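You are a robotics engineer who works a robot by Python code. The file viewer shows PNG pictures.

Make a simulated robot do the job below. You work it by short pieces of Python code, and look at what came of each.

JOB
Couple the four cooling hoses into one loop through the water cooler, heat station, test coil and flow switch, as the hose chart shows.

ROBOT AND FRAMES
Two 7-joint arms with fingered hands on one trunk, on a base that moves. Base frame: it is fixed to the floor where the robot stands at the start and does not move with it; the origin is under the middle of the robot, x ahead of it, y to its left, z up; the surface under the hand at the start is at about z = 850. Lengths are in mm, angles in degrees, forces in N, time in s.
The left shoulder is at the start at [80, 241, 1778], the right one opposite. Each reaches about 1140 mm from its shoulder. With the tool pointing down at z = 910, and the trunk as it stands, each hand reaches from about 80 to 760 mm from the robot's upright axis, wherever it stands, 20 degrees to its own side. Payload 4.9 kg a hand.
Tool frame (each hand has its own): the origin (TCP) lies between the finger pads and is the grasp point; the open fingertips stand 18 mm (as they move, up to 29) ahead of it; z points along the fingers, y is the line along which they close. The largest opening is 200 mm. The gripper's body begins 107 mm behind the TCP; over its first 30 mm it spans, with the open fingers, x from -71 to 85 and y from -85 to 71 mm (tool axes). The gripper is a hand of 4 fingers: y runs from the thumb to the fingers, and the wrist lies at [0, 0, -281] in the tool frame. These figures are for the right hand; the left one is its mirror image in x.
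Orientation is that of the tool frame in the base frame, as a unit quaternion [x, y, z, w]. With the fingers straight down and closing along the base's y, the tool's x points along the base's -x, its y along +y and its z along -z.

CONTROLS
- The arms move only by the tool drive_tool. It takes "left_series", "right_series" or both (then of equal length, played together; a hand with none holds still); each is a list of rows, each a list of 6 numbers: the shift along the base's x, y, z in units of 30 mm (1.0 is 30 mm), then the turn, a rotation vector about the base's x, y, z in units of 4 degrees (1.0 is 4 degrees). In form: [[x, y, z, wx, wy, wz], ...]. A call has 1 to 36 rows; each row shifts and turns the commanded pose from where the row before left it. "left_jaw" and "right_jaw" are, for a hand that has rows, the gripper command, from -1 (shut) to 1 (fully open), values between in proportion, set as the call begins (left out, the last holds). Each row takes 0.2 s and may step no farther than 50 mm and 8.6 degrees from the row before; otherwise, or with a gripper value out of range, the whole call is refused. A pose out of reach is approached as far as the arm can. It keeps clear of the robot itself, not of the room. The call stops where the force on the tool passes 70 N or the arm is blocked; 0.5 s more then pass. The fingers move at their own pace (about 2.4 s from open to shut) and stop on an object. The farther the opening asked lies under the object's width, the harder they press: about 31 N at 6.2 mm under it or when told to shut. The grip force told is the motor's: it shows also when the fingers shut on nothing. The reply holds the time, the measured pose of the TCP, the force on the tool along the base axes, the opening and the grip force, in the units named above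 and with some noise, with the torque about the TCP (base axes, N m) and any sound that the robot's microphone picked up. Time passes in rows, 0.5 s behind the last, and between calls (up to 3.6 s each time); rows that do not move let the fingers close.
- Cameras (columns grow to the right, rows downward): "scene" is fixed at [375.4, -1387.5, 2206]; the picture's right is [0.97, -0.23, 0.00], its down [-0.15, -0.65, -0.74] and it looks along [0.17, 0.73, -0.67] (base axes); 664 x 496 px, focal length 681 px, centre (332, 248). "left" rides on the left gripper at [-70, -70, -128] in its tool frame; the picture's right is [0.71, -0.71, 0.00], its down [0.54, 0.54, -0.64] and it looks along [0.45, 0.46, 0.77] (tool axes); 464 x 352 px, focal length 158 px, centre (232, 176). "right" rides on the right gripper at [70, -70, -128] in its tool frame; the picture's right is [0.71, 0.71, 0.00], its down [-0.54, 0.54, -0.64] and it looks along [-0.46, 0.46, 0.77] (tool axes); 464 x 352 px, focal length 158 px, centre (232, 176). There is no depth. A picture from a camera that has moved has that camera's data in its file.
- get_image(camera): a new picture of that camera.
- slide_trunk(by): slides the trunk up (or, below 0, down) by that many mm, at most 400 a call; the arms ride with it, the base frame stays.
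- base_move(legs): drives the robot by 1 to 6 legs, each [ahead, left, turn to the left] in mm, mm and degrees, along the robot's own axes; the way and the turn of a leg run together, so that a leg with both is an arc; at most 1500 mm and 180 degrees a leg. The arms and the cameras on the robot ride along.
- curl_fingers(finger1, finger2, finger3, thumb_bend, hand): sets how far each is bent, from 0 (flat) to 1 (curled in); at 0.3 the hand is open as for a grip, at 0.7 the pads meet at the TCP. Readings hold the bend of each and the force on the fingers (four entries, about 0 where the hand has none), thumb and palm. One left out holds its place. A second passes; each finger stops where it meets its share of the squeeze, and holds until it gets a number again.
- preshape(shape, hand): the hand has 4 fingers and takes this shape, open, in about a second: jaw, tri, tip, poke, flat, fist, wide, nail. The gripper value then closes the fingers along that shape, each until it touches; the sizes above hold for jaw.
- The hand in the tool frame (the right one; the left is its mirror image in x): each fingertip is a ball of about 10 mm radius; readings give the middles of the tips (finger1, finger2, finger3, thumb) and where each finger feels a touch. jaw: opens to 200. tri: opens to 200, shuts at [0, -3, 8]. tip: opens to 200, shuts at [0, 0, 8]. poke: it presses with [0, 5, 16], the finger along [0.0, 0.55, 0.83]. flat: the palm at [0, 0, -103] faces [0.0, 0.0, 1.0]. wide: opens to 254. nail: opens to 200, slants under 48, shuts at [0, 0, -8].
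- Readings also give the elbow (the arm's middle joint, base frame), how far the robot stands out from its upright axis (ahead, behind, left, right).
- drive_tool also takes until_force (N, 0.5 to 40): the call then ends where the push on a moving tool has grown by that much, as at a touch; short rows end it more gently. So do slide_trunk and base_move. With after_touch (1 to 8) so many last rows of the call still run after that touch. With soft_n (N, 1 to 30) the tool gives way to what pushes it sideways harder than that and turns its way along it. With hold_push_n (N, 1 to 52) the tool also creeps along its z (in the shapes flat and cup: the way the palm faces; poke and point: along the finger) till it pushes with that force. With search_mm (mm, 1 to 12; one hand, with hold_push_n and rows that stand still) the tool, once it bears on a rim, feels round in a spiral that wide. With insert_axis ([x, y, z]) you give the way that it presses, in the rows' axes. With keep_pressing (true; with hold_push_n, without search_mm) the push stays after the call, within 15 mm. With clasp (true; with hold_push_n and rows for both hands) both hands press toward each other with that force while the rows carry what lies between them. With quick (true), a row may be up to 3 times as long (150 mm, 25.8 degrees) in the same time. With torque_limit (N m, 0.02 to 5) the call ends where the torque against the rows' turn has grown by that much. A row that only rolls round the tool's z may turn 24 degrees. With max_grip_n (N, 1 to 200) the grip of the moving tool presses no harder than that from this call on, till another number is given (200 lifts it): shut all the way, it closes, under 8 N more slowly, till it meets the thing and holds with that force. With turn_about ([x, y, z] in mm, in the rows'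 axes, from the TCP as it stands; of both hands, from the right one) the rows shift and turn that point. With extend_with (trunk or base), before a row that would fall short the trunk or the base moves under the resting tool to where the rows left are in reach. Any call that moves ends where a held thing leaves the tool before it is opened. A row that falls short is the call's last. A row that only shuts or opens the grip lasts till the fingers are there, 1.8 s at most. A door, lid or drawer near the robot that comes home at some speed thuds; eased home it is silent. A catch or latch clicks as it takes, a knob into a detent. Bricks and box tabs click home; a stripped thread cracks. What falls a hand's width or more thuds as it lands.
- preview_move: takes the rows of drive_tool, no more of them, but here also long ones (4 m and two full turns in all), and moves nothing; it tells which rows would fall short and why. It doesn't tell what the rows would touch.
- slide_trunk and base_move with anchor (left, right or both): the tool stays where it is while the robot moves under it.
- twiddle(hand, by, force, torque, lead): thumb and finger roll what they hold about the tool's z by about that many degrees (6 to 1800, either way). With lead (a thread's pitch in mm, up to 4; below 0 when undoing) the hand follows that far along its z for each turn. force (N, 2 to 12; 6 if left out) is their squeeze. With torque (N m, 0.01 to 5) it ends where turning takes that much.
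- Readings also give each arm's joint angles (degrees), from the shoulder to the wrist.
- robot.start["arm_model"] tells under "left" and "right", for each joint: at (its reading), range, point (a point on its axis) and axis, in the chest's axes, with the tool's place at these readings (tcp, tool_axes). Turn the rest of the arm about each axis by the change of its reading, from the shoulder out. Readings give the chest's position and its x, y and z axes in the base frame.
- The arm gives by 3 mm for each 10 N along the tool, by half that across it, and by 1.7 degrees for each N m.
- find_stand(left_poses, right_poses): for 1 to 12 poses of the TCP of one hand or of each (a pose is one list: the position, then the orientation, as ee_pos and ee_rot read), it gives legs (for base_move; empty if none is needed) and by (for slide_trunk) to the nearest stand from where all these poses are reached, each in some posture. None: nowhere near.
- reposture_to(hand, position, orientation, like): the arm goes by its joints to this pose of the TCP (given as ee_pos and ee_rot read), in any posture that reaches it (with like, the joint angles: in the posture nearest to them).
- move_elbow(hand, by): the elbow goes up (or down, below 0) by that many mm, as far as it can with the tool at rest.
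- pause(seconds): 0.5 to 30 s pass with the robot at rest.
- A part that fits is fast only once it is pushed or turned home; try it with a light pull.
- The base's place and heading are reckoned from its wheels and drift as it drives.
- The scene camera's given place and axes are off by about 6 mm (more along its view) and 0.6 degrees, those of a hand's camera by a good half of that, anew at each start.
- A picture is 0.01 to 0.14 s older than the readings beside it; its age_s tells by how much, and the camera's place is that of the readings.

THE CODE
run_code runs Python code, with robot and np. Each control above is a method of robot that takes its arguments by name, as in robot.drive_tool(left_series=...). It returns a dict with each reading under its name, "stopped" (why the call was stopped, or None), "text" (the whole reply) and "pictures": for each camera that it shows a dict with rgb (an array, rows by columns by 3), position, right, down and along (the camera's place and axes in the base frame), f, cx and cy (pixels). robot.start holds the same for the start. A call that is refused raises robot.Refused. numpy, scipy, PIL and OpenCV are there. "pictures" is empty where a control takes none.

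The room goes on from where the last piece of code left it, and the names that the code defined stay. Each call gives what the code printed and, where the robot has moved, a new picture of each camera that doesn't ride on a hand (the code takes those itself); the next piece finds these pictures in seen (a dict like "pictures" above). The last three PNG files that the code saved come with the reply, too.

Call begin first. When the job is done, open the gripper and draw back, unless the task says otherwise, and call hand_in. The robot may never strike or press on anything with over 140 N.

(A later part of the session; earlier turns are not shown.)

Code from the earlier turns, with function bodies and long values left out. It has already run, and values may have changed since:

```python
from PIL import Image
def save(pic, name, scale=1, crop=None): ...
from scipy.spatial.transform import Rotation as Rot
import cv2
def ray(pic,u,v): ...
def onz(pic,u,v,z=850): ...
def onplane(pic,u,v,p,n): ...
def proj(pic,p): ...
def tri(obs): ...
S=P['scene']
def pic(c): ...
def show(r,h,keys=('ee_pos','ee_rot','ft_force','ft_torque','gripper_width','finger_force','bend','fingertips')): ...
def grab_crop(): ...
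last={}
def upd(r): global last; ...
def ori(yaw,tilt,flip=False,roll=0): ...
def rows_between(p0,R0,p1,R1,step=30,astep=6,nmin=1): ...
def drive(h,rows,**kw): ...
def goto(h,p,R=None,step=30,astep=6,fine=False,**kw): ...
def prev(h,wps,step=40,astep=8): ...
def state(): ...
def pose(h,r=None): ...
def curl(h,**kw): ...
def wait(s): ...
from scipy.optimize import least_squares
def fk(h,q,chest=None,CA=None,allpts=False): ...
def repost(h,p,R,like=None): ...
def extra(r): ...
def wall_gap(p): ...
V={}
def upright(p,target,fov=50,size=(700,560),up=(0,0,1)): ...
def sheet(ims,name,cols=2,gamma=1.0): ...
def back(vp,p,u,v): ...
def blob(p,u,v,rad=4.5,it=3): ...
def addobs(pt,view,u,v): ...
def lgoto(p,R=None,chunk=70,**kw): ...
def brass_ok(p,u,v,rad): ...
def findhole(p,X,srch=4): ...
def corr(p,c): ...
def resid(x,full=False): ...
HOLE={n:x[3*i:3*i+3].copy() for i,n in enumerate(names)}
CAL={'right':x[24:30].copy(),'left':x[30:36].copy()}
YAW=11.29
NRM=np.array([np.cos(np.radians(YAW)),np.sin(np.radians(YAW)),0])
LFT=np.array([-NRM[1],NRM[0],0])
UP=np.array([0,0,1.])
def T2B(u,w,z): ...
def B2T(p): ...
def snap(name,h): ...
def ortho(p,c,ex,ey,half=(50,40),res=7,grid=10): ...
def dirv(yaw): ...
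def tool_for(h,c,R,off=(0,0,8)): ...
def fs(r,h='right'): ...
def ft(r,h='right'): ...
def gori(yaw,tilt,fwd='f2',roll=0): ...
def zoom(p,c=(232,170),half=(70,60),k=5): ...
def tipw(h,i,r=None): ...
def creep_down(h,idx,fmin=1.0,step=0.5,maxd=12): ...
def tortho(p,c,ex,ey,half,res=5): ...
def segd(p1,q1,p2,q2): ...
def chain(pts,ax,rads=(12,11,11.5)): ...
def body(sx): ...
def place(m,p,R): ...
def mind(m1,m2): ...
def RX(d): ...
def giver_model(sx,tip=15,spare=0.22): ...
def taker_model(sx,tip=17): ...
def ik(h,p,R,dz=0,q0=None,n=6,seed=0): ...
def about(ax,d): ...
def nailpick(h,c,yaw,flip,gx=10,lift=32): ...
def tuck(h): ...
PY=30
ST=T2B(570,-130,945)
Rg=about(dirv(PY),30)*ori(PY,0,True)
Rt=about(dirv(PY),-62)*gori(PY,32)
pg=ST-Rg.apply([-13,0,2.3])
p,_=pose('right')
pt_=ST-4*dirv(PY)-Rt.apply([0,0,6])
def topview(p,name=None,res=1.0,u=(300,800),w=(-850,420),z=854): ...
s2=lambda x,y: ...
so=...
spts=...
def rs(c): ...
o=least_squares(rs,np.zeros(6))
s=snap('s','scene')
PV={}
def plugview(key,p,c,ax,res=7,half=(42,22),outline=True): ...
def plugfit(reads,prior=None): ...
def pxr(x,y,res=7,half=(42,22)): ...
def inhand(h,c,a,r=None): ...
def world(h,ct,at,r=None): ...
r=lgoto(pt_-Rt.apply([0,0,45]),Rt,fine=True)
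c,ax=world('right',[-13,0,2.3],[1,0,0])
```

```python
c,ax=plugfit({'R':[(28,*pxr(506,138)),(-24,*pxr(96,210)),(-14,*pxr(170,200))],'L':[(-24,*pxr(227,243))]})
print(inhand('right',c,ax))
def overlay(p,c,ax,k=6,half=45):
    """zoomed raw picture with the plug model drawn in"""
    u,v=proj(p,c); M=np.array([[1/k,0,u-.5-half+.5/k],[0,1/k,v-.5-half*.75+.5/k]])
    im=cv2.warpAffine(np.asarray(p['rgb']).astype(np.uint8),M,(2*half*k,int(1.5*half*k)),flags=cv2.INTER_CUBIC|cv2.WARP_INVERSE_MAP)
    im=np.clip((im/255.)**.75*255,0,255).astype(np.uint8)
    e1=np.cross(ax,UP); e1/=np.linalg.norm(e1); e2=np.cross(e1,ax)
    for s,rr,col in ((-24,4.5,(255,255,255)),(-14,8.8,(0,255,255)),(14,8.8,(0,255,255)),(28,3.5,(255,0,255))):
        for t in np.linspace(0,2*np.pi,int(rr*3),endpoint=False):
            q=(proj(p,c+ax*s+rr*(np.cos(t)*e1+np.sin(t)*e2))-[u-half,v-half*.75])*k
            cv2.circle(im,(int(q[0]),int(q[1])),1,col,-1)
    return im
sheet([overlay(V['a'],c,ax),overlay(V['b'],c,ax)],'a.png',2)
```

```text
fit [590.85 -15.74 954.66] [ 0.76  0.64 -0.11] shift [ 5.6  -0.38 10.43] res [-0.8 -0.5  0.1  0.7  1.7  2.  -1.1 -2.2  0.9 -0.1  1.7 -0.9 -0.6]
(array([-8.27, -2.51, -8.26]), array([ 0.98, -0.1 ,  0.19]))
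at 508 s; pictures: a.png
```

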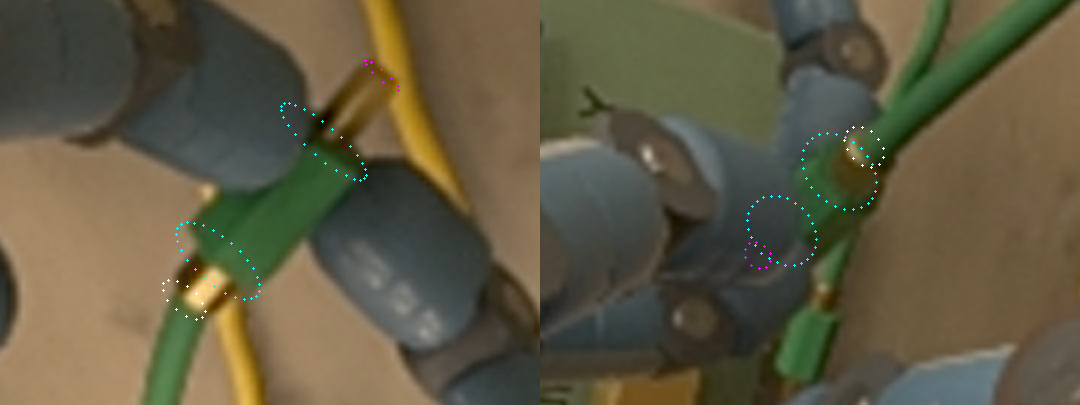

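```python
OV={}
def ov(key,p,c,ax,k=6,half=45,center=None):
    cc=c if center is None else center
    u,v=proj(p,cc); M=np.array([[1/k,0,u-.5-half+.5/k],[0,1/k,v-.5-half*.75+.5/k]])
    im=cv2.warpAffine(np.asarray(p['rgb']).astype(np.uint8),M,(2*half*k,int(1.5*half*k)),flags=cv2.INTER_CUBIC|cv2.WARP_INVERSE_MAP)
    im=np.clip((im/255.)**.75*255,0,255).astype(np.uint8)
    OV[key]=(p,u-half,v-half*.75,k)
    e1=np.cross(ax,UP); e1/=np.linalg.norm(e1); e2=np.cross(e1,ax)
    for s,rr,col in ((-24.5,4.5,(255,255,255)),(-14,8.8,(0,255,255)),(14,8.8,(0,255,255)),(28,3.5,(255,0,255))):
        for t in np.linspace(0,2*np.pi,int(rr*3),endpoint=False):
            q=(proj(p,c+ax*s+rr*(np.cos(t)*e1+np.sin(t)*e2))-[u-half,v-half*.75])*k
            cv2.circle(im,(int(q[0]),int(q[1])),1,col,-1)
    return im
def fit2(reads,c0,ax0,prior=None,ps=8,pa=.3):
    """reads: {key:[(s,x,y),...]} in overlay pixels of that tile; s=None: point lies on the axis"""
    e1=np.cross(ax0,UP); e1/=np.linalg.norm(e1); e2=np.cross(e1,ax0)
    def mk(x): a=ax0+x[3]*e1+x[4]*e2; return c0+x[:3],a/np.linalg.norm(a)
    def f(x):
        c,a=mk(x); o=[]
        for key,L in reads.items():
            p,u0,v0,k=OV[key]
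            t=proj(p,c+a*10)-proj(p,c-a*10); t/=np.linalg.norm(t); n=np.array([-t[1],t[0]])
            for s,xx,yy in L:
                d=proj(p,c+a*(s or 0))-np.array([u0+xx/k,v0+yy/k])
                o.append(d@n/.4)
                if s is not None: o.append(d@t/.7)
        o+=list(x[:3]/ps)+list(x[3:]/pa)
        if prior: o+=list(prior(c,a))
        return np.array(o)
    o=least_squares(f,np.zeros(5)); c,a=mk(o.x); print('fit',c,a,'res',np.round(o.fun,1)); return c,a
def between(h,axis):
    p,R=pose(h); tips=np.array(last[h+'_fingertips']); m=(tips[1]+tips[3])/2 if axis==1 else (tips[0]+tips[2])/2
    def pr(c,a):
        ct=R.inv().apply(c-p); at=R.inv().apply(a); s=(m-ct)@at
        return [((ct+at*s)[axis]-m[axis])/.7]
    return pr
ov('R',V['a'],c,ax); ov('L',V['b'],c,ax)
# side-on view from the left hand
Rv=about(dirv(PY),-62)*gori(PY,-5)
lgoto(ST-Rt.apply([0,0,100]),Rt); r=lgoto(ST-Rv.apply([0,0,75])+15*dirv(PY),Rv); wait(.5); snap('c','left')
reads={'R':[(28,380,75),(-24.5,187,300),(None,338,142)],'L':[(-24.5,323,148),(-14,307,183)]}
c,ax=fit2(reads,c,ax,between('right',1)); print(inhand('right',c,ax)); ft(last)
sheet([ov('R2',V['a'],c,ax),ov('L2',V['b'],c,ax),ov('L3',V['c'],c,ax)],'a.png',3)
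```

```text
fit [590.42 -16.03 950.59] [ 0.73  0.63 -0.26] res [ 2.   1.9 -0.5 -0.4 -3.6 -0.7 -1.   1.9 -2.2 -0.1 -0.  -0.5 -0.  -0.5  1.1]
(array([-9.75, -0.01, -3.64]), array([ 0.95, -0.02,  0.32]))
  bend [0.26, 0.73, 0.26, 0.63] tips [[115.2, 0.3, 7.3], [-0.9, 13.9, -8.3], [-116.4, 0.0, 6.3], [0.7, -15.8, -8.1]] F [0.1, 11.5, 0.0, 0.0, 10.3, 0.1] ft [1.6, -1.6, 0.0] z 947.5
at 516 s; pictures: scene, a.png
```

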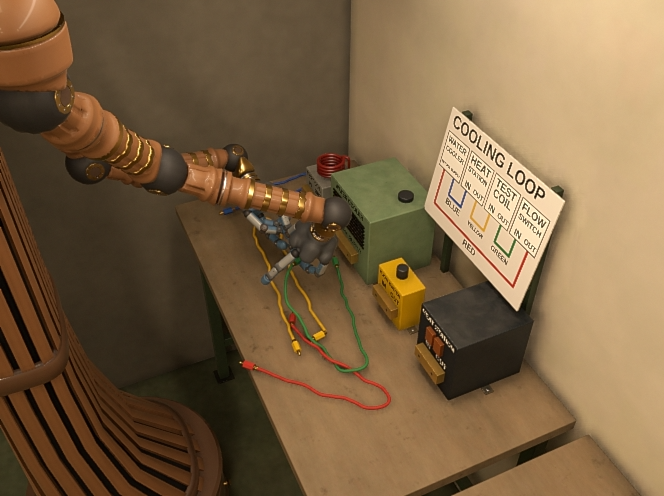

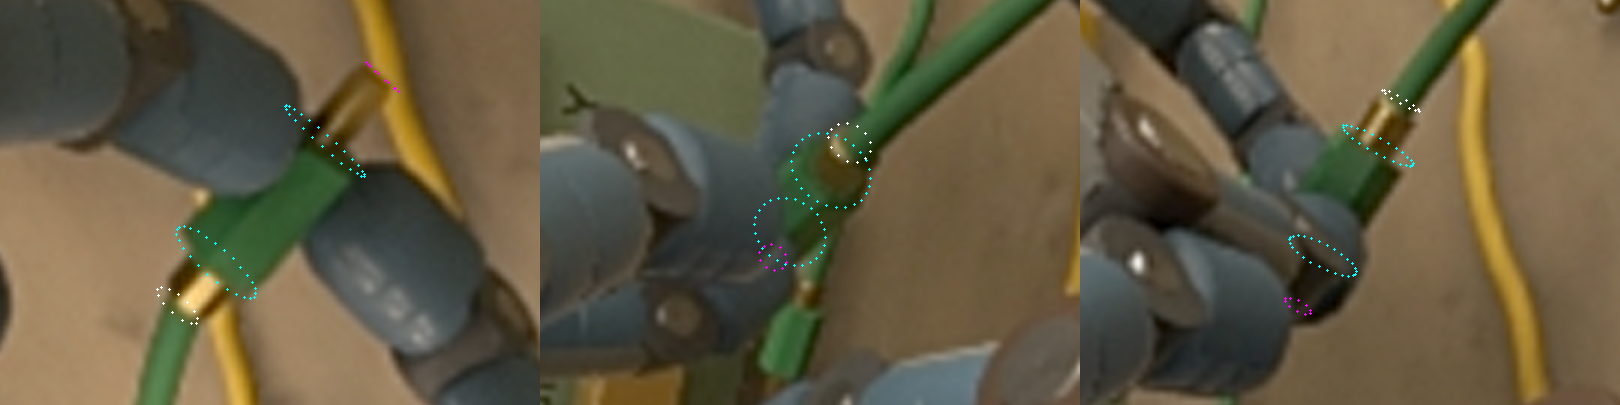

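```python
r=lgoto(ST-Rv.apply([0,0,110])+15*dirv(PY),Rv); ft(r)
CT,AT=inhand('right',c,ax)
def plugframe(ax):
    """rotation taking x to the plug axis with no roll"""
    e2=np.cross(UP,ax); e2/=np.linalg.norm(e2); return Rot.from_matrix(np.c_[ax,e2,np.cross(ax,e2)])
def takerpose(c,ax,roll,tilt,tx,zp=6.5):
    Rr=plugframe(ax)*RX(roll)*gori(0,tilt); return c+ax*tx-Rr.apply([0,0,zp]),Rr
def bestroll(g,t,c,ax,rolls,tilt=32,txs=(-4,-6)):
    p,R=pose(g); G=place(giver_model(1 if g=='right' else -1),p,R)
    for roll in rolls:
        row=[]
        for tx in txs:
            pp,RR=takerpose(c,ax,roll,tilt,tx); sx=1 if t=='right' else -1
            a=mind(G,place(taker_model(sx,17),pp,RR)); b=mind(G,place(taker_model(sx,26),pp,RR)); row.append((float(a[0]),a[1],a[2],float(b[0])))
        print(roll,row,'wrist',B2T(pp-RR.apply([0,0,281])))
bestroll('right','left',c,ax,(-50,-60,-70,-80,-90))
```

```text
bend [0.26, 0.74, 0.26, 0.63] tips [[115.2, 0.3, 7.3], [-0.9, 13.9, -8.3], [-116.4, 0.0, 6.3], [0.2, -14.4, -6.8]] F [0.1, 10.8, 0.0, 0.0, 9.8, 0.1] ft [-0.7, 0.1, 0.1] z 946.2
-50 [(-9.9, 5, 11, -9.9), (-8.1, 5, 11, -8.1)] wrist [ 386.56  -23.4  1143.06]
-60 [(-6.0, 5, 11, -6.0), (-4.6, 5, 11, -4.6)] wrist [ 366.75   -6.58 1109.44]
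-70 [(-1.2, 5, 11, -1.2), (-0.1, 5, 11, -0.1)] wrist [ 349.23    4.19 1072.25]
-80 [(-3.0, 5, 5, 1.7), (-1.7, 5, 5, 2.8)] wrist [ 334.55    8.56 1032.6 ]
-90 [(-5.0, 5, 5, -0.7), (-3.5, 5, 5, 0.5)] wrist [323.15   6.4  991.72]
at 522 s; pictures: scene
```

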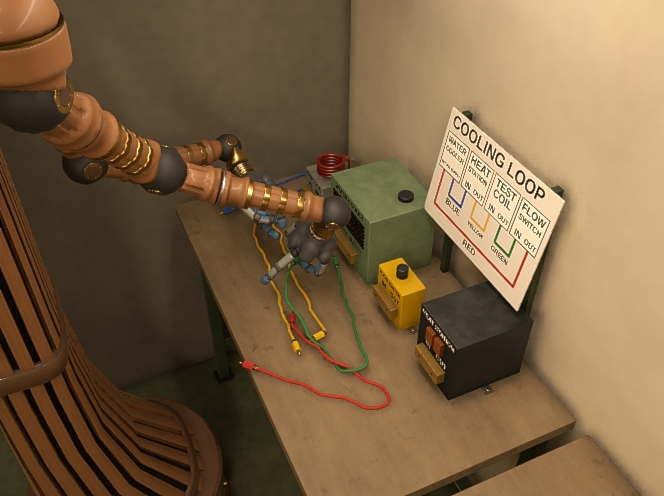

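```python
curl('left',finger1=0.635,finger3=0.635)
c,ax=world('right',CT,AT)
pp,RR=takerpose(c,ax,-72,32,-5.5)
r=lgoto(pp-RR.apply([0,0,100]),RR); r=lgoto(pp-RR.apply([0,0,40]),RR,fine=True); print(r['left_joint angles'],B2T(r['left_elbow']))
r=goto('left',pp,RR,step=3,until_force=2.5); ft(r,'left'); ft(r,'right')
wait(.5); print(inhand('left',*world('right',CT,AT)))
c,ax=world('right',CT,AT)
sheet([ov('R',snap('a','right'),c,ax),ov('L',snap('b','left'),c,ax)],'a.png',2)
```

```text
goto err [0.55 2.48 2.39] 0.3 ["left joints allow a turn about the tool's z of: [170.0, -170.0]", 'stops so far: 1']
[-5.7, -19.5, -7.4, 90.5, 70.5, -17.2, 13.9] [ -53.52  118.06 1255.9 ]
  bend [0.63, 1.0, 0.63, 0.86] tips [[-27.1, 0.0, 8.1], [-0.1, -23.4, -63.7], [26.7, 0.4, 8.5], [0.1, 20.6, -23.9]] F [0.0, 0.0, 0.0, 0.0, 0.1, 0.0] ft [-1.1, -0.6, 0.6] z 956.4
  bend [0.26, 0.73, 0.26, 0.63] tips [[115.2, 0.3, 7.3], [-0.9, 13.9, -8.3], [-116.4, 0.0, 6.3], [0.2, -14.4, -6.8]] F [0.0, 9.8, 0.1, 0.1, 9.5, 0.0] ft [-0.3, 0.0, -0.9] z 947.3
(array([0.82, 5.45, 8.29]), array([0.  , 0.85, 0.53]))
at 537 s; pictures: scene, a.png
```

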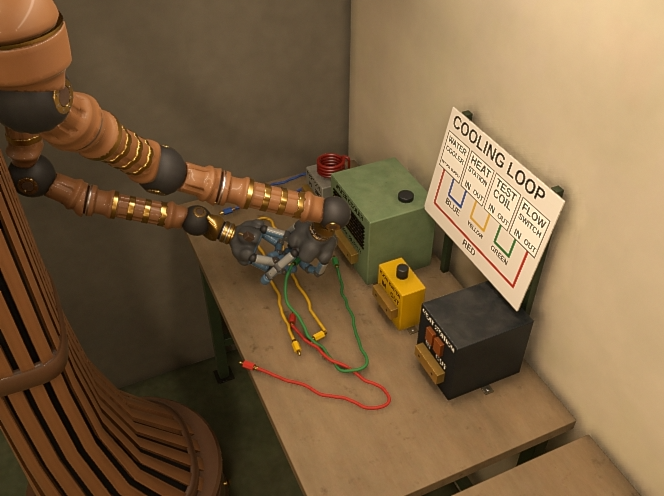

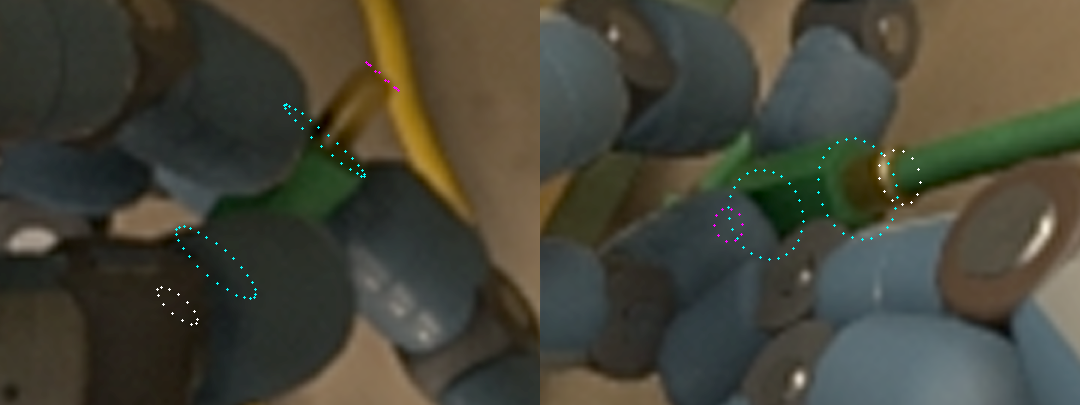

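```python
for b in (0.655,0.668,0.68,0.69,0.70):
    r=curl('left',finger1=b,finger3=b); print(b,end=''); ft(r,'left'); print('      giver',r['right_finger forces'],r['right_ft_force'])
    if min(r['left_finger forces'][0],r['left_finger forces'][2])>8: break
ft(wait(1),'left')
sheet([ov('R',snap('a','right'),c,ax),ov('L',snap('b','left'),c,ax)],'a.png',2)
```

```text
0.655  bend [0.65, 1.0, 0.65, 0.86] tips [[-21.9, -0.4, 8.4], [-0.6, -23.5, -64.6], [23.4, 0.0, 7.9], [-0.7, 21.3, -25.1]] F [0.0, 0.1, 0.1, 0.0, 0.1, 0.1] ft [0.5, -0.5, -0.6] z 956.3
      giver [0.0, 8.9, 0.0, 0.0, 9.8, 0.0] [0.3, 0.2, 0.6]
0.668  bend [0.66, 1.0, 0.66, 0.86] tips [[-19.8, 0.3, 8.1], [-0.6, -23.5, -64.6], [20.1, 0.1, 8.8], [-0.7, 21.3, -25.1]] F [0.1, 0.0, 0.2, 0.0, 0.0, 0.0] ft [-0.3, 0.4, -0.3] z 956.3
      giver [0.0, 9.2, 0.0, 0.0, 9.7, 0.0] [0.3, 0.6, -0.9]
0.68  bend [0.69, 1.0, 0.66, 0.87] tips [[-12.9, 0.5, 8.2], [-0.6, -23.5, -64.6], [18.5, -0.3, 9.5], [0.4, 21.1, -27.4]] F [5.1, 0.1, 4.3, 0.1, 0.0, 0.0] ft [-0.8, -0.4, 1.6] z 956.7
      giver [0.0, 11.2, 0.0, 0.0, 8.7, 0.0] [2.2, 0.0, -1.3]
0.69  bend [0.67, 1.0, 0.66, 0.88] tips [[-15.5, 0.4, 9.1], [-0.3, -23.3, -64.8], [17.7, -0.3, 11.6], [0.0, 22.1, -25.8]] F [1.1, 0.0, 2.1, 0.0, 0.0, 0.0] ft [-0.7, 0.7, -0.3] z 956.0
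      giver [0.0, 11.3, 0.1, 0.1, 9.1, 0.0] [1.7, -0.6, -0.3]
0.7  bend [0.67, 1.0, 0.66, 0.88] tips [[-13.7, -0.4, 11.5], [-0.3, -23.3, -64.8], [17.7, -0.3, 11.6], [0.0, 22.1, -25.8]] F [8.2, 0.1, 8.4, 0.1, 0.1, 0.0] ft [-1.6, 0.0, 0.7] z 956.5
      giver [0.0, 11.9, 0.0, 0.0, 9.8, 0.0] [1.6, -0.1, -1.3]
  bend [0.67, 1.0, 0.66, 0.87] tips [[-13.7, -0.4, 11.5], [-0.1, -24.1, -64.7], [17.7, -0.3, 11.6], [0.0, 22.1, -25.8]] F [8.3, 0.0, 8.5, 0.0, 0.0, 0.0] ft [-2.1, -0.3, 0.6] z 956.4
at 547 s; pictures: scene, a.png
```

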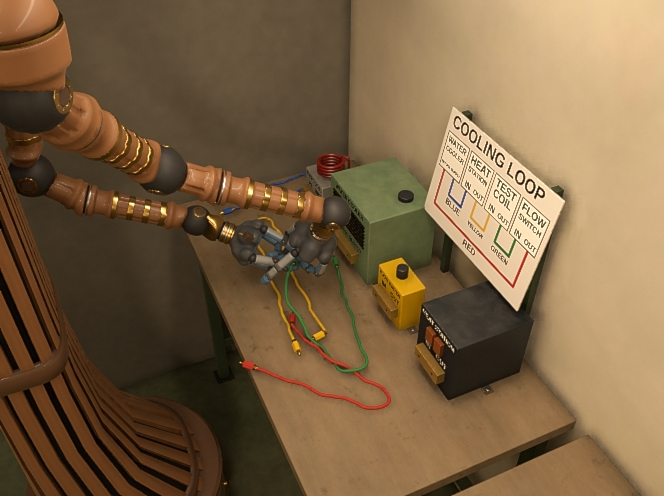

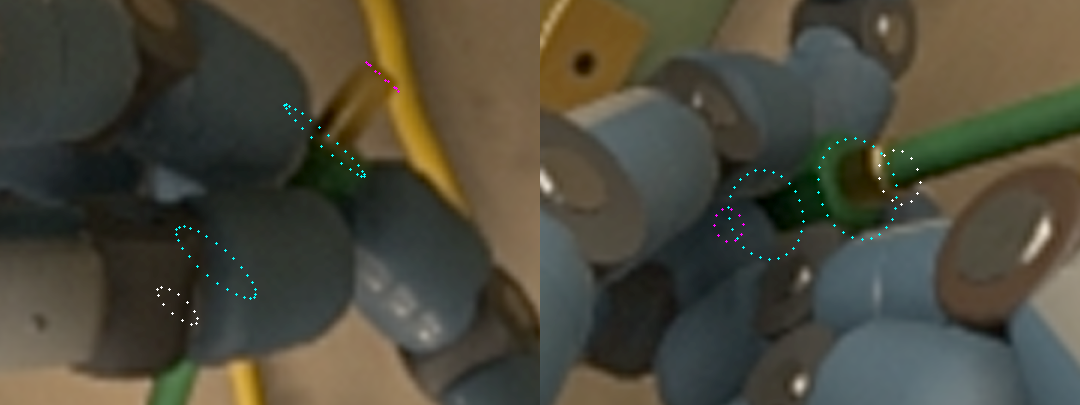

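```python
ft(curl('left',finger1=0.645,finger3=0.645),'left')
p,Rl=pose('left'); r=goto('left',p+Rl.apply([1.0,0,-3.5]),Rl,step=2); print(inhand('left',*world('right',CT,AT)))
for b in (0.668,0.70,0.715,0.73):
    r=curl('left',finger1=b,finger3=b); print(b,end=''); ft(r,'left'); print('      giver',r['right_finger forces'],r['right_ft_force'],r['left_finger_force'])
    if min(r['left_finger forces'][0],r['left_finger forces'][2])>18: break
ft(wait(1),'left')
sheet([ov('R',snap('a','right'),c,ax),ov('L',snap('b','left'),c,ax)],'a.png',2)
```

```text
bend [0.63, 1.0, 0.64, 0.86] tips [[-25.6, 0.4, 10.0], [-0.4, -24.4, -66.0], [25.0, 0.0, 8.7], [0.0, 22.1, -25.8]] F [0.0, 0.0, 0.0, 0.0, 0.1, 0.0] ft [0.7, 0.6, -0.3] z 956.2
(array([-0.05,  4.25, 12.31]), array([0.01, 0.85, 0.53]))
0.668  bend [0.66, 1.0, 0.66, 0.88] tips [[-20.5, 0.0, 8.2], [-0.2, -23.2, -64.8], [19.7, 0.5, 7.7], [0.0, 22.1, -25.8]] F [0.1, 0.0, 0.0, 0.1, 0.0, 0.1] ft [-0.2, -0.5, 0.3] z 956.8
      giver [0.0, 10.6, 0.0, 0.0, 10.0, 0.0] [-0.7, -0.3, 0.0] 0.0
0.7  bend [0.66, 1.0, 0.66, 0.87] tips [[-16.3, 0.0, 12.5], [0.3, -23.9, -65.9], [15.6, -1.0, 11.9], [-0.4, 22.4, -26.1]] F [9.8, 0.0, 9.8, 0.0, 0.0, 0.0] ft [-4.0, -0.4, 1.0] z 957.7
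      giver [0.0, 11.5, 0.0, 0.0, 9.1, 0.0] [4.0, -0.8, -0.7] 9.8
0.715  bend [0.66, 1.0, 0.66, 0.87] tips [[-14.4, -0.7, 10.7], [0.3, -23.9, -65.9], [16.0, 0.0, 11.0], [-0.4, 22.4, -26.1]] F [5.5, 0.1, 5.1, 0.0, 0.0, 0.0] ft [-1.4, 0.9, 1.6] z 957.4
      giver [0.0, 11.2, 0.1, 0.0, 8.9, 0.0] [2.2, -0.2, -1.5] 5.4
0.73  bend [0.67, 1.0, 0.67, 0.87] tips [[-14.4, -0.7, 10.7], [0.0, -23.5, -66.8], [16.1, 0.6, 9.8], [-0.4, 22.4, -26.1]] F [9.1, 0.1, 9.3, 0.0, 0.0, 0.0] ft [-2.3, 0.2, 1.1] z 957.5
      giver [0.0, 10.8, 0.1, 0.0, 9.0, 0.0] [2.5, 0.0, -1.7] 9.3
  bend [0.67, 1.0, 0.67, 0.87] tips [[-14.4, -0.7, 10.7], [-0.1, -23.9, -66.3], [16.1, 0.6, 9.8], [-0.9, 22.3, -28.0]] F [9.2, 0.1, 9.3, 0.0, 0.1, 0.0] ft [-2.1, 0.4, 0.5] z 957.5
at 555 s; pictures: scene, a.png
```

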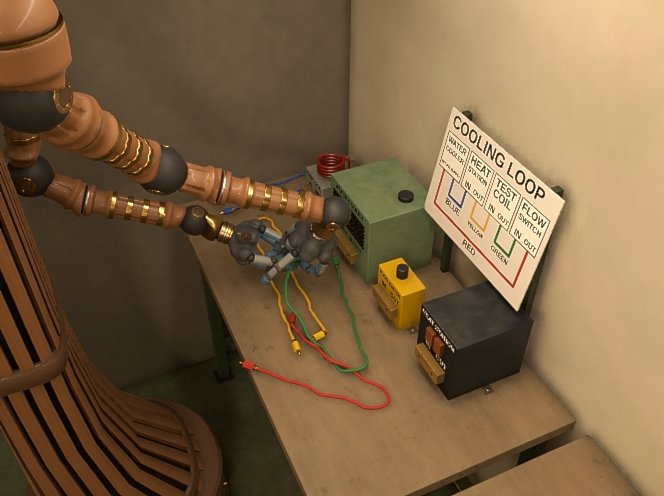

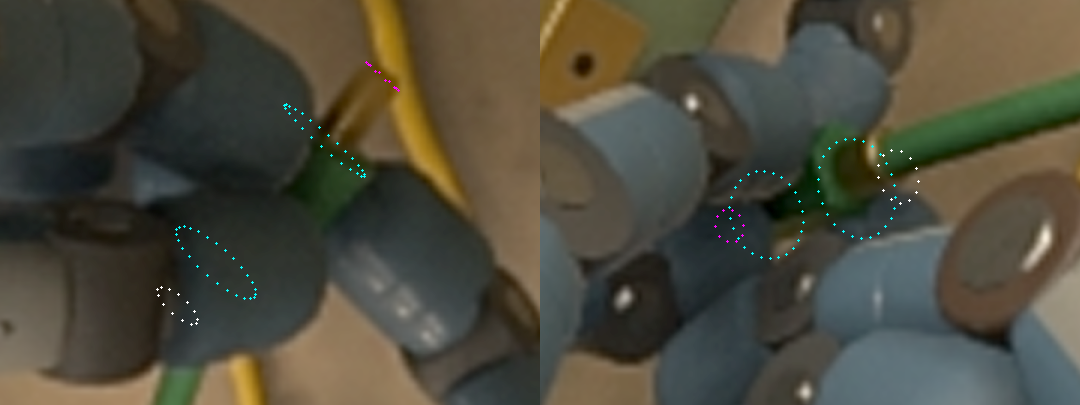

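```python
ft(curl('left',finger1=0.645,finger3=0.645),'left')
p,Rl=pose('left'); r=goto('left',p+Rl.apply([0,0,3.5]),Rl,step=2,max_grip_n=20); print(inhand('left',*world('right',CT,AT)),r['right_finger forces'])
for b in (0.668,0.76):
    r=curl('left',finger1=b,finger3=b); print(b,end=''); ft(r,'left'); print('      giver',r['right_finger forces'],r['right_ft_force'],r['left_finger_force'])
ft(wait(1.5),'left'); print('      giver',last['right_finger forces'],last['right_ft_force'])
sheet([ov('R',snap('a','right'),c,ax),ov('L',snap('b','left'),c,ax)],'a.png',2)
```

```text
bend [0.64, 1.0, 0.64, 0.88] tips [[-23.6, 0.1, 8.7], [-0.1, -23.9, -66.3], [23.5, 0.0, 7.6], [0.1, 22.4, -26.5]] F [0.0, 0.0, 0.1, 0.0, 0.0, 0.0] ft [-0.2, -0.5, -0.8] z 957.1
(array([ 0.59,  4.86, 10.59]), array([0.  , 0.85, 0.53])) [0.0, 9.4, 0.0, 0.0, 8.8, 0.1]
0.668  bend [0.66, 1.0, 0.66, 0.88] tips [[-20.3, 0.7, 9.5], [-0.3, -23.2, -66.9], [19.9, -0.4, 8.7], [0.2, 23.4, -25.6]] F [0.0, 0.1, 0.0, 0.0, 0.1, 0.0] ft [-0.7, 0.1, 0.9] z 955.3
      giver [0.1, 9.4, 0.0, 0.1, 8.8, 0.1] [0.1, 0.9, -0.1] 0.2
0.76  bend [0.69, 1.0, 0.68, 0.89] tips [[-15.2, 0.3, 7.5], [-0.3, -23.2, -66.9], [17.4, 0.0, 6.1], [0.2, 23.4, -25.6]] F [5.7, 0.1, 5.7, 0.0, 0.1, 0.1] ft [0.9, -0.2, -0.4] z 955.3
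      giver [0.0, 10.4, 0.0, 0.0, 9.8, 0.0] [0.5, -0.1, -0.7] 6.2
  bend [0.69, 1.0, 0.68, 0.89] tips [[-15.2, 0.3, 7.5], [-0.3, -23.2, -66.9], [17.4, 0.0, 6.1], [-0.1, 22.1, -27.5]] F [5.7, 0.1, 5.7, 0.0, 0.1, 0.0] ft [0.5, -0.1, 0.1] z 955.2
      giver [0.0, 10.2, 0.1, 0.0, 9.7, 0.1] [-0.5, 0.8, 0.1]
at 560 s; pictures: scene, a.png
```

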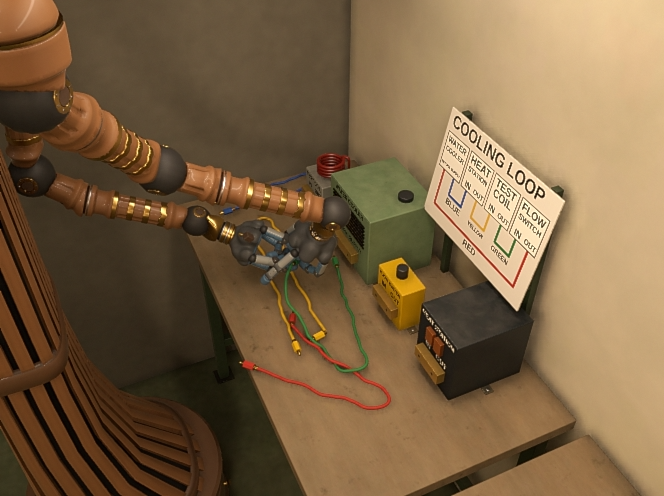

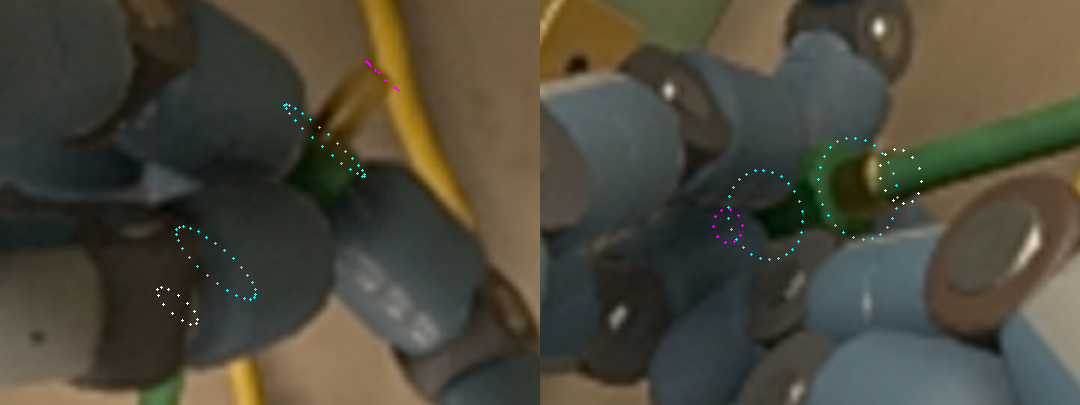

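```python
r=drive('left',[[0]*6],max_grip_n=200)
r=curl('left',finger1=0.76,finger3=0.76); ft(r,'left'); r=wait(1); ft(r,'left'); print('      giver',r['right_finger forces'],r['right_ft_force'])
r=drive('right',[[0]*6]*4,right_jaw=-0.74); ft(r,'right'); ft(r,'left')
ims=[ov('R',snap('a','right'),c,ax),ov('L',snap('b','left'),c,ax)]
sheet(ims,'a.png',2)
```

```text
bend [0.68, 1.0, 0.67, 0.89] tips [[-15.2, 0.3, 7.5], [-0.3, -23.2, -66.9], [15.6, 0.5, 7.8], [-0.1, 22.1, -27.5]] F [8.4, 0.0, 8.7, 0.1, 0.0, 0.0] ft [-0.1, -0.9, -0.1] z 955.2
  bend [0.68, 1.0, 0.67, 0.88] tips [[-15.2, 0.3, 7.5], [-0.7, -23.9, -66.7], [15.6, 0.5, 7.8], [0.4, 23.1, -26.2]] F [8.5, 0.0, 8.7, 0.1, 0.0, 0.0] ft [-0.9, 0.7, -0.4] z 955.3
      giver [0.1, 10.8, 0.1, 0.0, 9.5, 0.0] [1.5, -0.5, 0.2]
  bend [0.0, 0.71, 0.0, 0.6] tips [[142.1, 0.9, -9.7], [-0.4, 21.8, -7.8], [-145.7, 0.3, -11.8], [-0.6, -23.0, -7.9]] F [0.0, 0.0, 0.0, 0.1, 0.0, 0.1] ft [-0.8, 0.0, -0.6] z 946.1
  bend [0.69, 1.0, 0.67, 0.89] tips [[-14.4, -0.9, 7.1], [-0.5, -22.9, -67.6], [17.1, 0.6, 8.8], [0.4, 23.1, -26.2]] F [8.4, 0.0, 8.2, 0.0, 0.0, 0.0] ft [-0.3, 0.7, 0.0] z 955.3
at 565 s; pictures: scene, a.png
```

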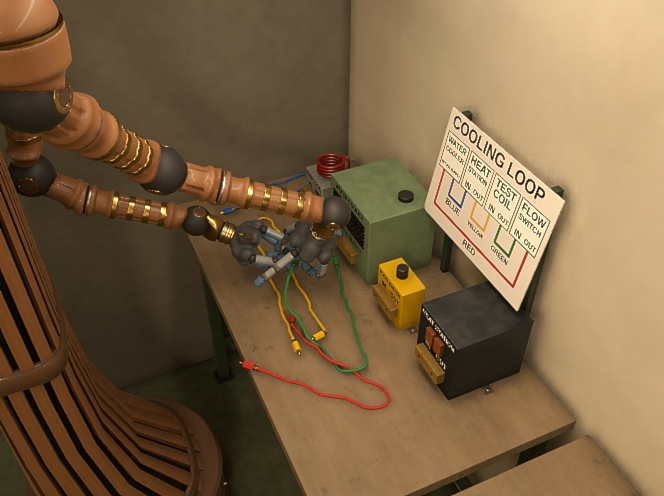

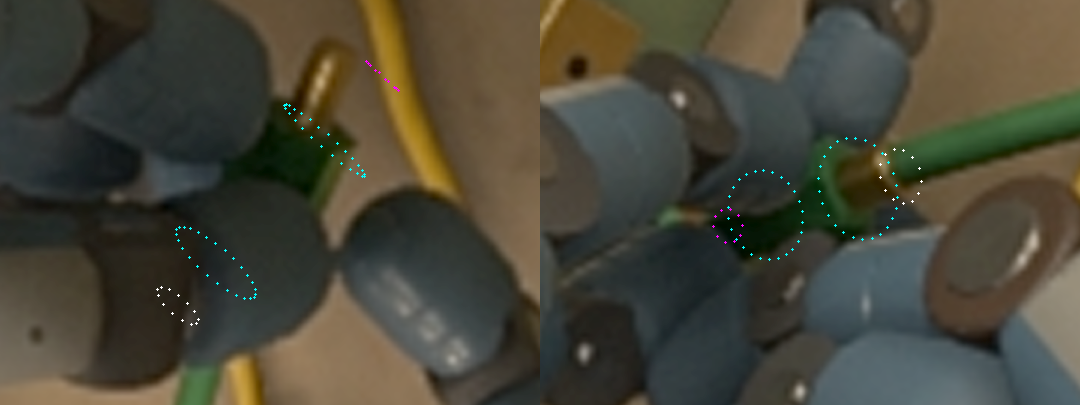

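```python
p,Rr=pose('right')
r=goto('right',p+Rr.apply([8,0,-30]),Rr,step=4,until_force=4); ft(r,'left')
r=goto('right',p+Rr.apply([10,0,-130]),Rr); 
r=goto('right',T2B(540,-380,1060),ori(60,0,True)); ft(r,'left')
CT,AT=np.array([0.5,5.4,8.6]),np.array([0,.96,.28])
p,Rl=pose('left'); pc=p+Rl.apply([0,0,8])
R2=gori(45,32); r=lgoto(T2B(585,-130,925)-R2.apply([0,0,8]),R2,astep=4); ft(r,'left'); wait(1)
c,ax=world('left',CT,AT); print(c,ax)
sheet([ov('L',snap('b','left'),c,ax),ov('R',snap('a','right'),c,ax,k=9,half=30),ov('S',snap('s','scene'),c,ax,k=9,half=30)],'a.png',3)
topview(V['s'],'b.png',1.0)
```

```text
bend [0.69, 1.0, 0.67, 0.89] tips [[-14.4, -0.9, 7.1], [0.9, -24.0, -66.8], [16.9, 2.3, 9.3], [0.4, 23.1, -26.2]] F [8.2, 0.1, 8.6, 0.0, 0.0, 0.1] ft [-0.4, 0.2, 0.5] z 955.3
  bend [0.69, 1.0, 0.67, 0.87] tips [[-14.4, -0.9, 7.1], [0.1, -24.5, -68.2], [16.9, 2.3, 9.3], [0.0, 23.0, -25.5]] F [8.2, 0.1, 8.5, 0.0, 0.0, 0.0] ft [-0.7, 0.9, -0.1] z 955.1
  bend [0.69, 1.0, 0.67, 0.89] tips [[-13.7, 1.2, 7.2], [0.1, -24.5, -68.2], [17.1, 0.1, 8.8], [0.7, 22.9, -27.2]] F [8.3, 0.0, 8.6, 0.0, 0.0, 0.0] ft [0.0, -0.3, 0.3] z 930.9
[602.39  -8.7  926.93] [0.68 0.68 0.27]
at 578 s; pictures: scene, a.png, b.png
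```

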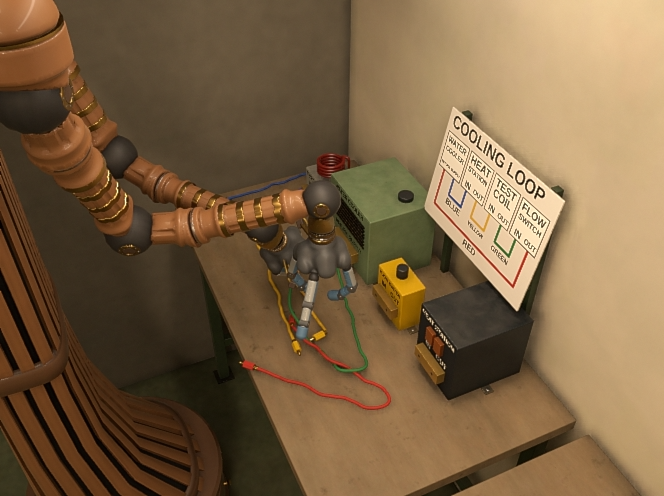

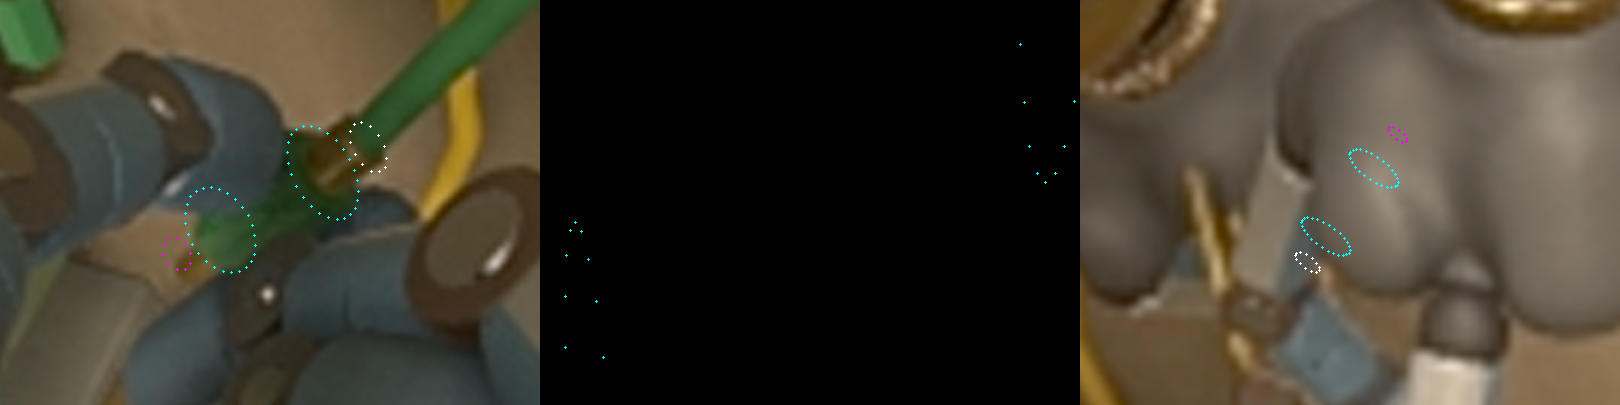

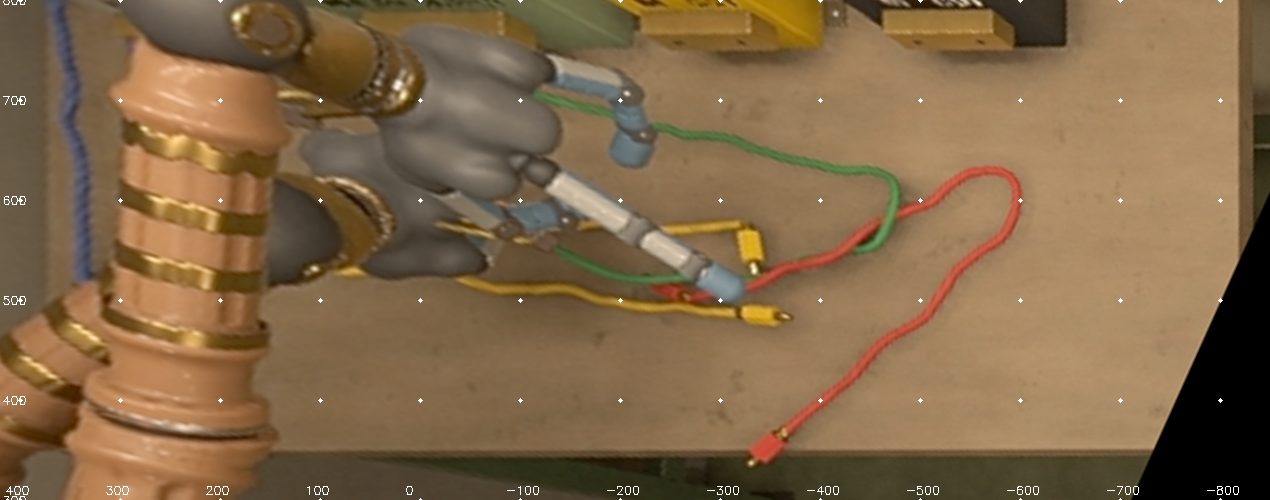

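```python
goto('right',T2B(540,-470,1060),gori(YAW,10))
curl('right',finger1=0.5,finger2=0.5,finger3=0.5,thumb_bend=0.5); wait(2)
tuck('right'); curl('right',finger1=0.69,finger3=0.69)
r=goto('right',T2B(590,-545,930),gori(YAW,10)); wait(.5)
topview(snap('t','right'),'a.png',2.0,u=(450,720),w=(-680,-380))
```

```text
bend [0.58, 1.0, 0.58, 0.83] tips [[37.9, -0.1, 9.7], [0.0, -23.9, -57.5], [-38.9, -0.4, 9.7], [0.1, 17.9, -20.0]] F [0.0, 0.0, 0.0, 0.0, 0.0, 0.0] ft [-1.2, -0.1, -0.3] z 1058.4
at 605 s; pictures: scene, a.png
```

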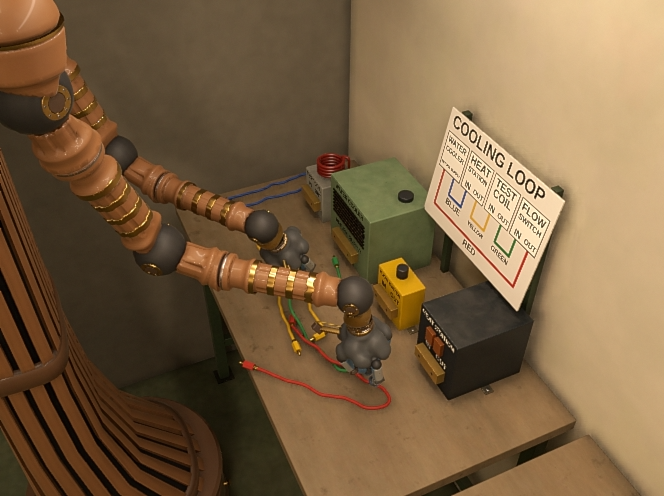

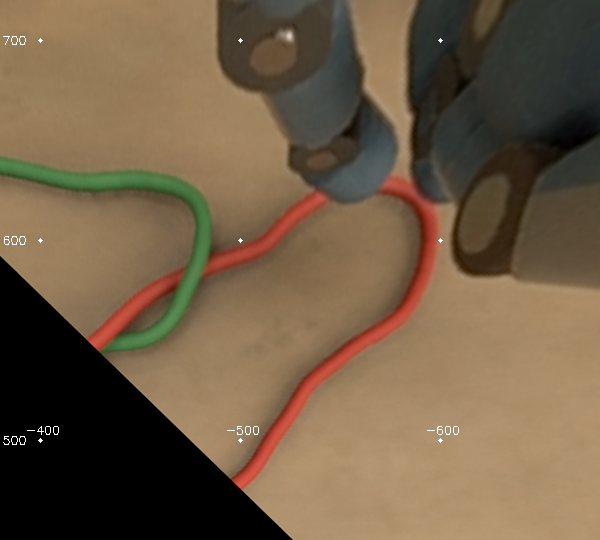

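```python
drive('right',[[0]*6],max_grip_n=200)
Rp=gori(YAW,10)
goto('right',tool_for('right',T2B(592,-552,880),Rp),Rp,fine=True)
r=goto('right',tool_for('right',T2B(592,-552,858),Rp),Rp,step=2,until_force=2); z0=r['right_ee_pos'][2]; print(z0)
p,_=pose('right')
r=goto('right',p+LFT*-190+NRM*-10+[0,0,0.8],Rp,step=8,until_force=8); ft(r); ft(r,'left')
topview(snap('s','scene'),'b.png',1.0)
```

```text
STOPPED stopped in row 12 (right hand): the force on the tool changed by as much as was asked; the commanded pose now lies on the row's line, as far along as the tool got
  goto err [0.35 0.69 4.92] 0.4 ["right joints allow a turn about the tool's z of: [260.0, -140.0]", 'stops so far: 1', "stopped in row 12 (right hand): the force on the tool changed by as much as was asked; the commanded pose now lies on the row's line, as far along as the tool got"]
870.8
STOPPED stopped in row 2 (right hand): the held thing left the tool; the commanded pose is now the measured one
  goto err [-27.19 187.18  -1.9 ] 0.4 ["right joints allow a turn about the tool's z of: [270.0, -140.0]", 'stops so far: 1', 'stopped in row 2 (right hand): the held thing left the tool; the commanded pose is now the measured one']
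  bend [0.69, 1.0, 0.7, 0.86] tips [[11.5, 0.6, 8.1], [0.9, -22.8, -60.4], [-9.8, 0.3, 7.7], [-0.5, 20.4, -24.6]] F [0.7, 0.1, 0.5, 0.0, 0.1, 0.1] ft [-0.2, -0.2, 0.1] z 869.7
  bend [0.69, 1.0, 0.67, 0.9] tips [[-13.7, 1.2, 7.2], [-0.6, -24.6, -68.8], [17.1, 0.1, 8.8], [0.5, 23.1, -28.3]] F [8.3, 0.0, 8.6, 0.0, 0.0, 0.1] ft [0.1, -0.1, 0.3] z 931.2
at 611 s; pictures: scene, b.png
```

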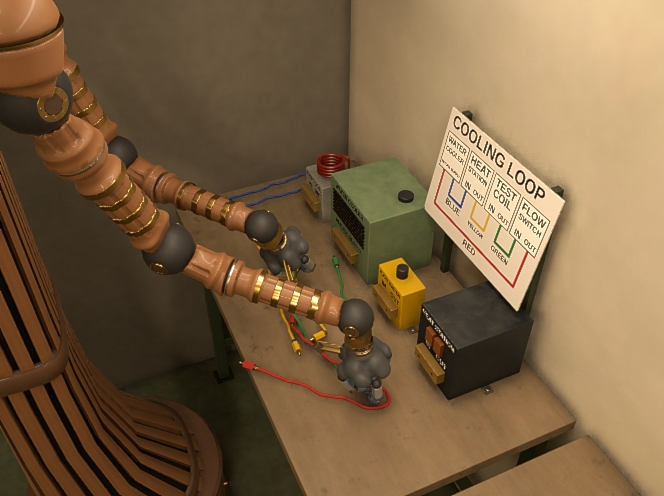

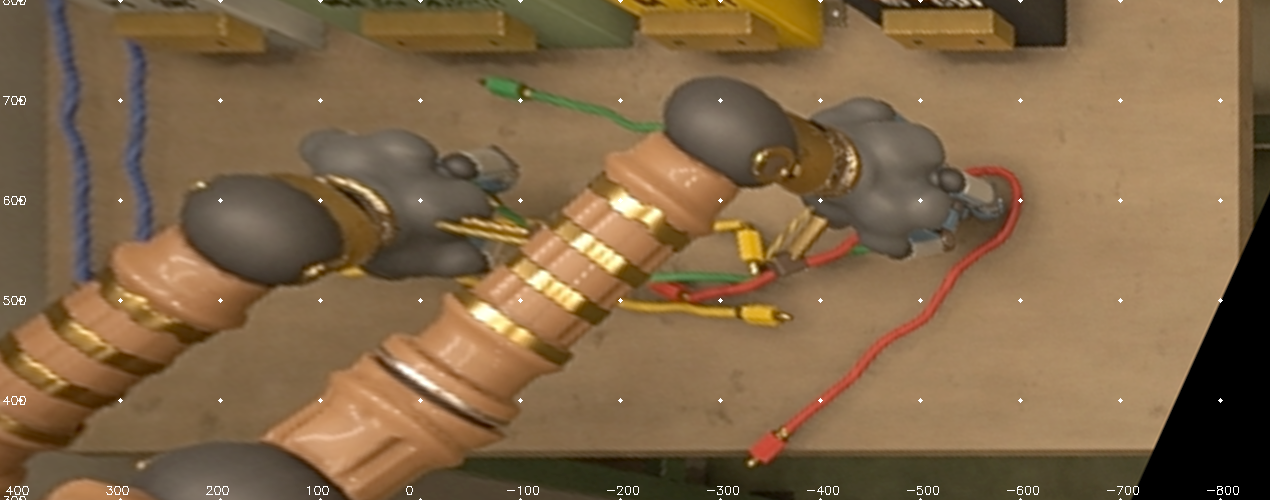

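```python
tgt=tool_for('right',T2B(585,-745,863.6),Rp)
for i in range(3):
    r=goto('right',tgt,Rp,step=8,until_force=8)
    if not r['stopped']: break
ft(r); ft(r,'left')
s=snap('s','scene'); a=snap('t','right')
sheet([topview(s,None,1.0,u=(300,760),w=(-850,0)),topview(a,None,1.0,u=(300,760),w=(-850,-100))],'b.png',2)
```

```text
STOPPED stopped in row 1 (right hand): the held thing left the tool; the commanded pose is now the measured one
  goto err [-30.07 189.83  -1.28] 0.4 ["right joints allow a turn about the tool's z of: [270.0, -140.0]", 'stops so far: 1', 'stopped in row 1 (right hand): the held thing left the tool; the commanded pose is now the measured one']
  goto err [-1.37 -0.27  3.22] 0.5 ["right joints allow a turn about the tool's z of: [250.0, -120.0]", 'stops so far: 1']
  bend [0.69, 1.0, 0.7, 0.87] tips [[11.5, 0.6, 8.1], [0.6, -23.1, -62.0], [-10.3, -0.4, 6.7], [-0.5, 21.0, -25.1]] F [0.0, 0.1, 0.0, 0.1, 0.0, 0.0] ft [-1.5, 0.9, -0.8] z 874.7
  bend [0.69, 1.0, 0.67, 0.9] tips [[-13.4, 2.2, 7.0], [-0.2, -24.2, -69.9], [17.2, -2.8, 9.3], [0.1, 23.8, -27.1]] F [8.4, 0.1, 8.3, 0.0, 0.1, 0.0] ft [-0.2, -0.6, 0.1] z 932.4
at 621 s; pictures: scene, b.png
```

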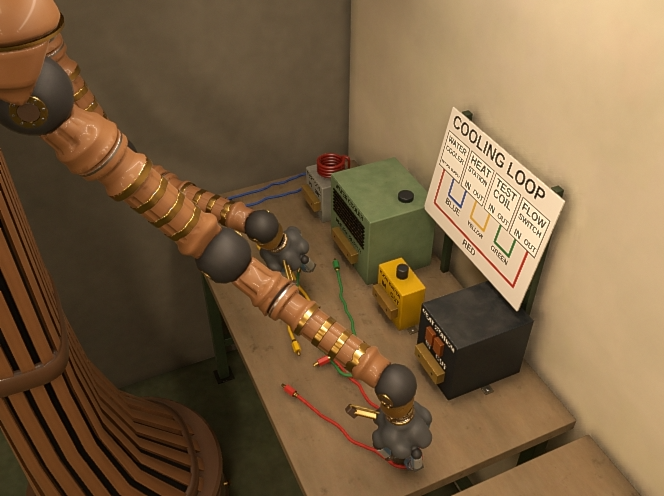

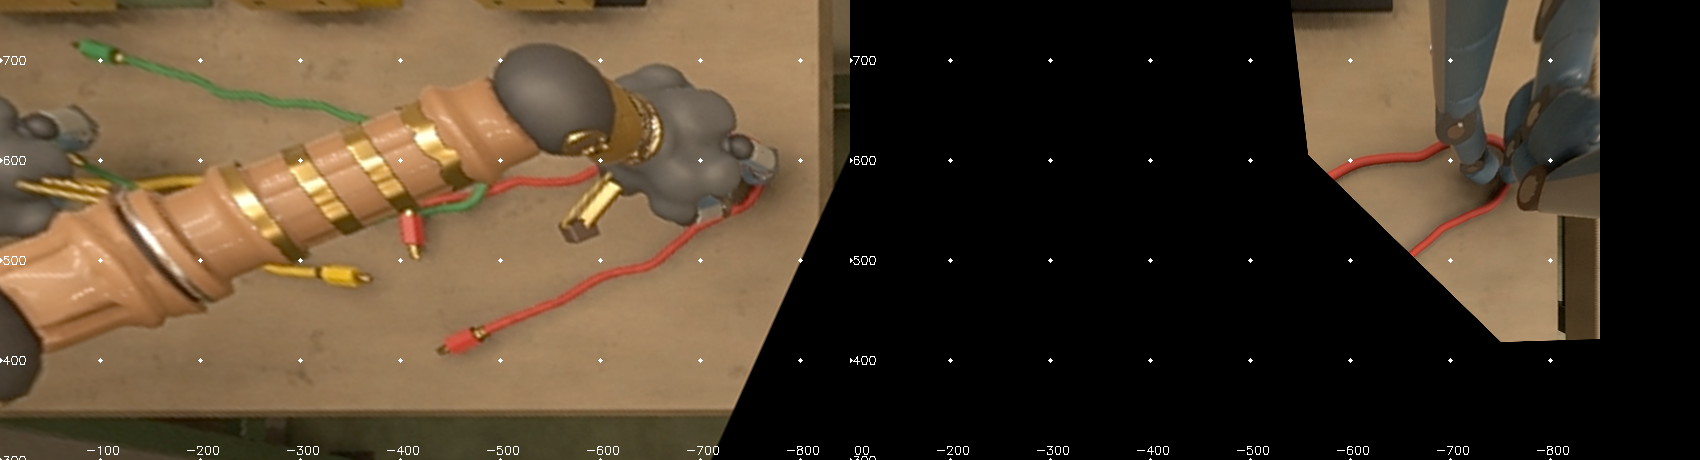

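```python
r=goto('right',tool_for('right',T2B(585,-745,861.5),Rp),Rp,step=2,until_force=3)
R2=gori(55,32)
for w in (-70,-10,50):
    r=goto('left',T2B(590,w,935)-R2.apply([0,0,8]),R2,step=8,until_force=4); print(r['left_finger forces'],r['left_ft_force'],r['right_ft_force'],B2T(r['left_elbow']))
    if r['stopped']: break
s=snap('s','scene'); topview(s,'b.png',1.0)
```

```text
STOPPED stopped in row 2 (right hand): the force on the tool changed by as much as was asked; the commanded pose now lies on the row's line, as far along as the tool got
  goto err [-2.17 -0.37  4.12] 0.5 ["right joints allow a turn about the tool's z of: [250.0, -120.0]", 'stops so far: 1', "stopped in row 2 (right hand): the force on the tool changed by as much as was asked; the commanded pose now lies on the row's line, as far along as the tool got"]
[8.4, 0.0, 8.1, 0.0, 0.0, 0.0] [0.5, -0.3, 0.0] [0.1, -0.4, 2.2] [ 168.88   96.1  1256.1 ]
[8.5, 0.0, 8.0, 0.0, 0.0, 0.0] [0.0, -0.3, -0.7] [0.0, 0.1, 0.9] [ 123.99  100.57 1245.3 ]
[8.6, 0.0, 8.0, 0.1, 0.0, 0.0] [1.1, -0.5, -0.4] [0.3, -0.5, 2.6] [  96.71   96.23 1241.9 ]
at 632 s; pictures: scene, b.png
```

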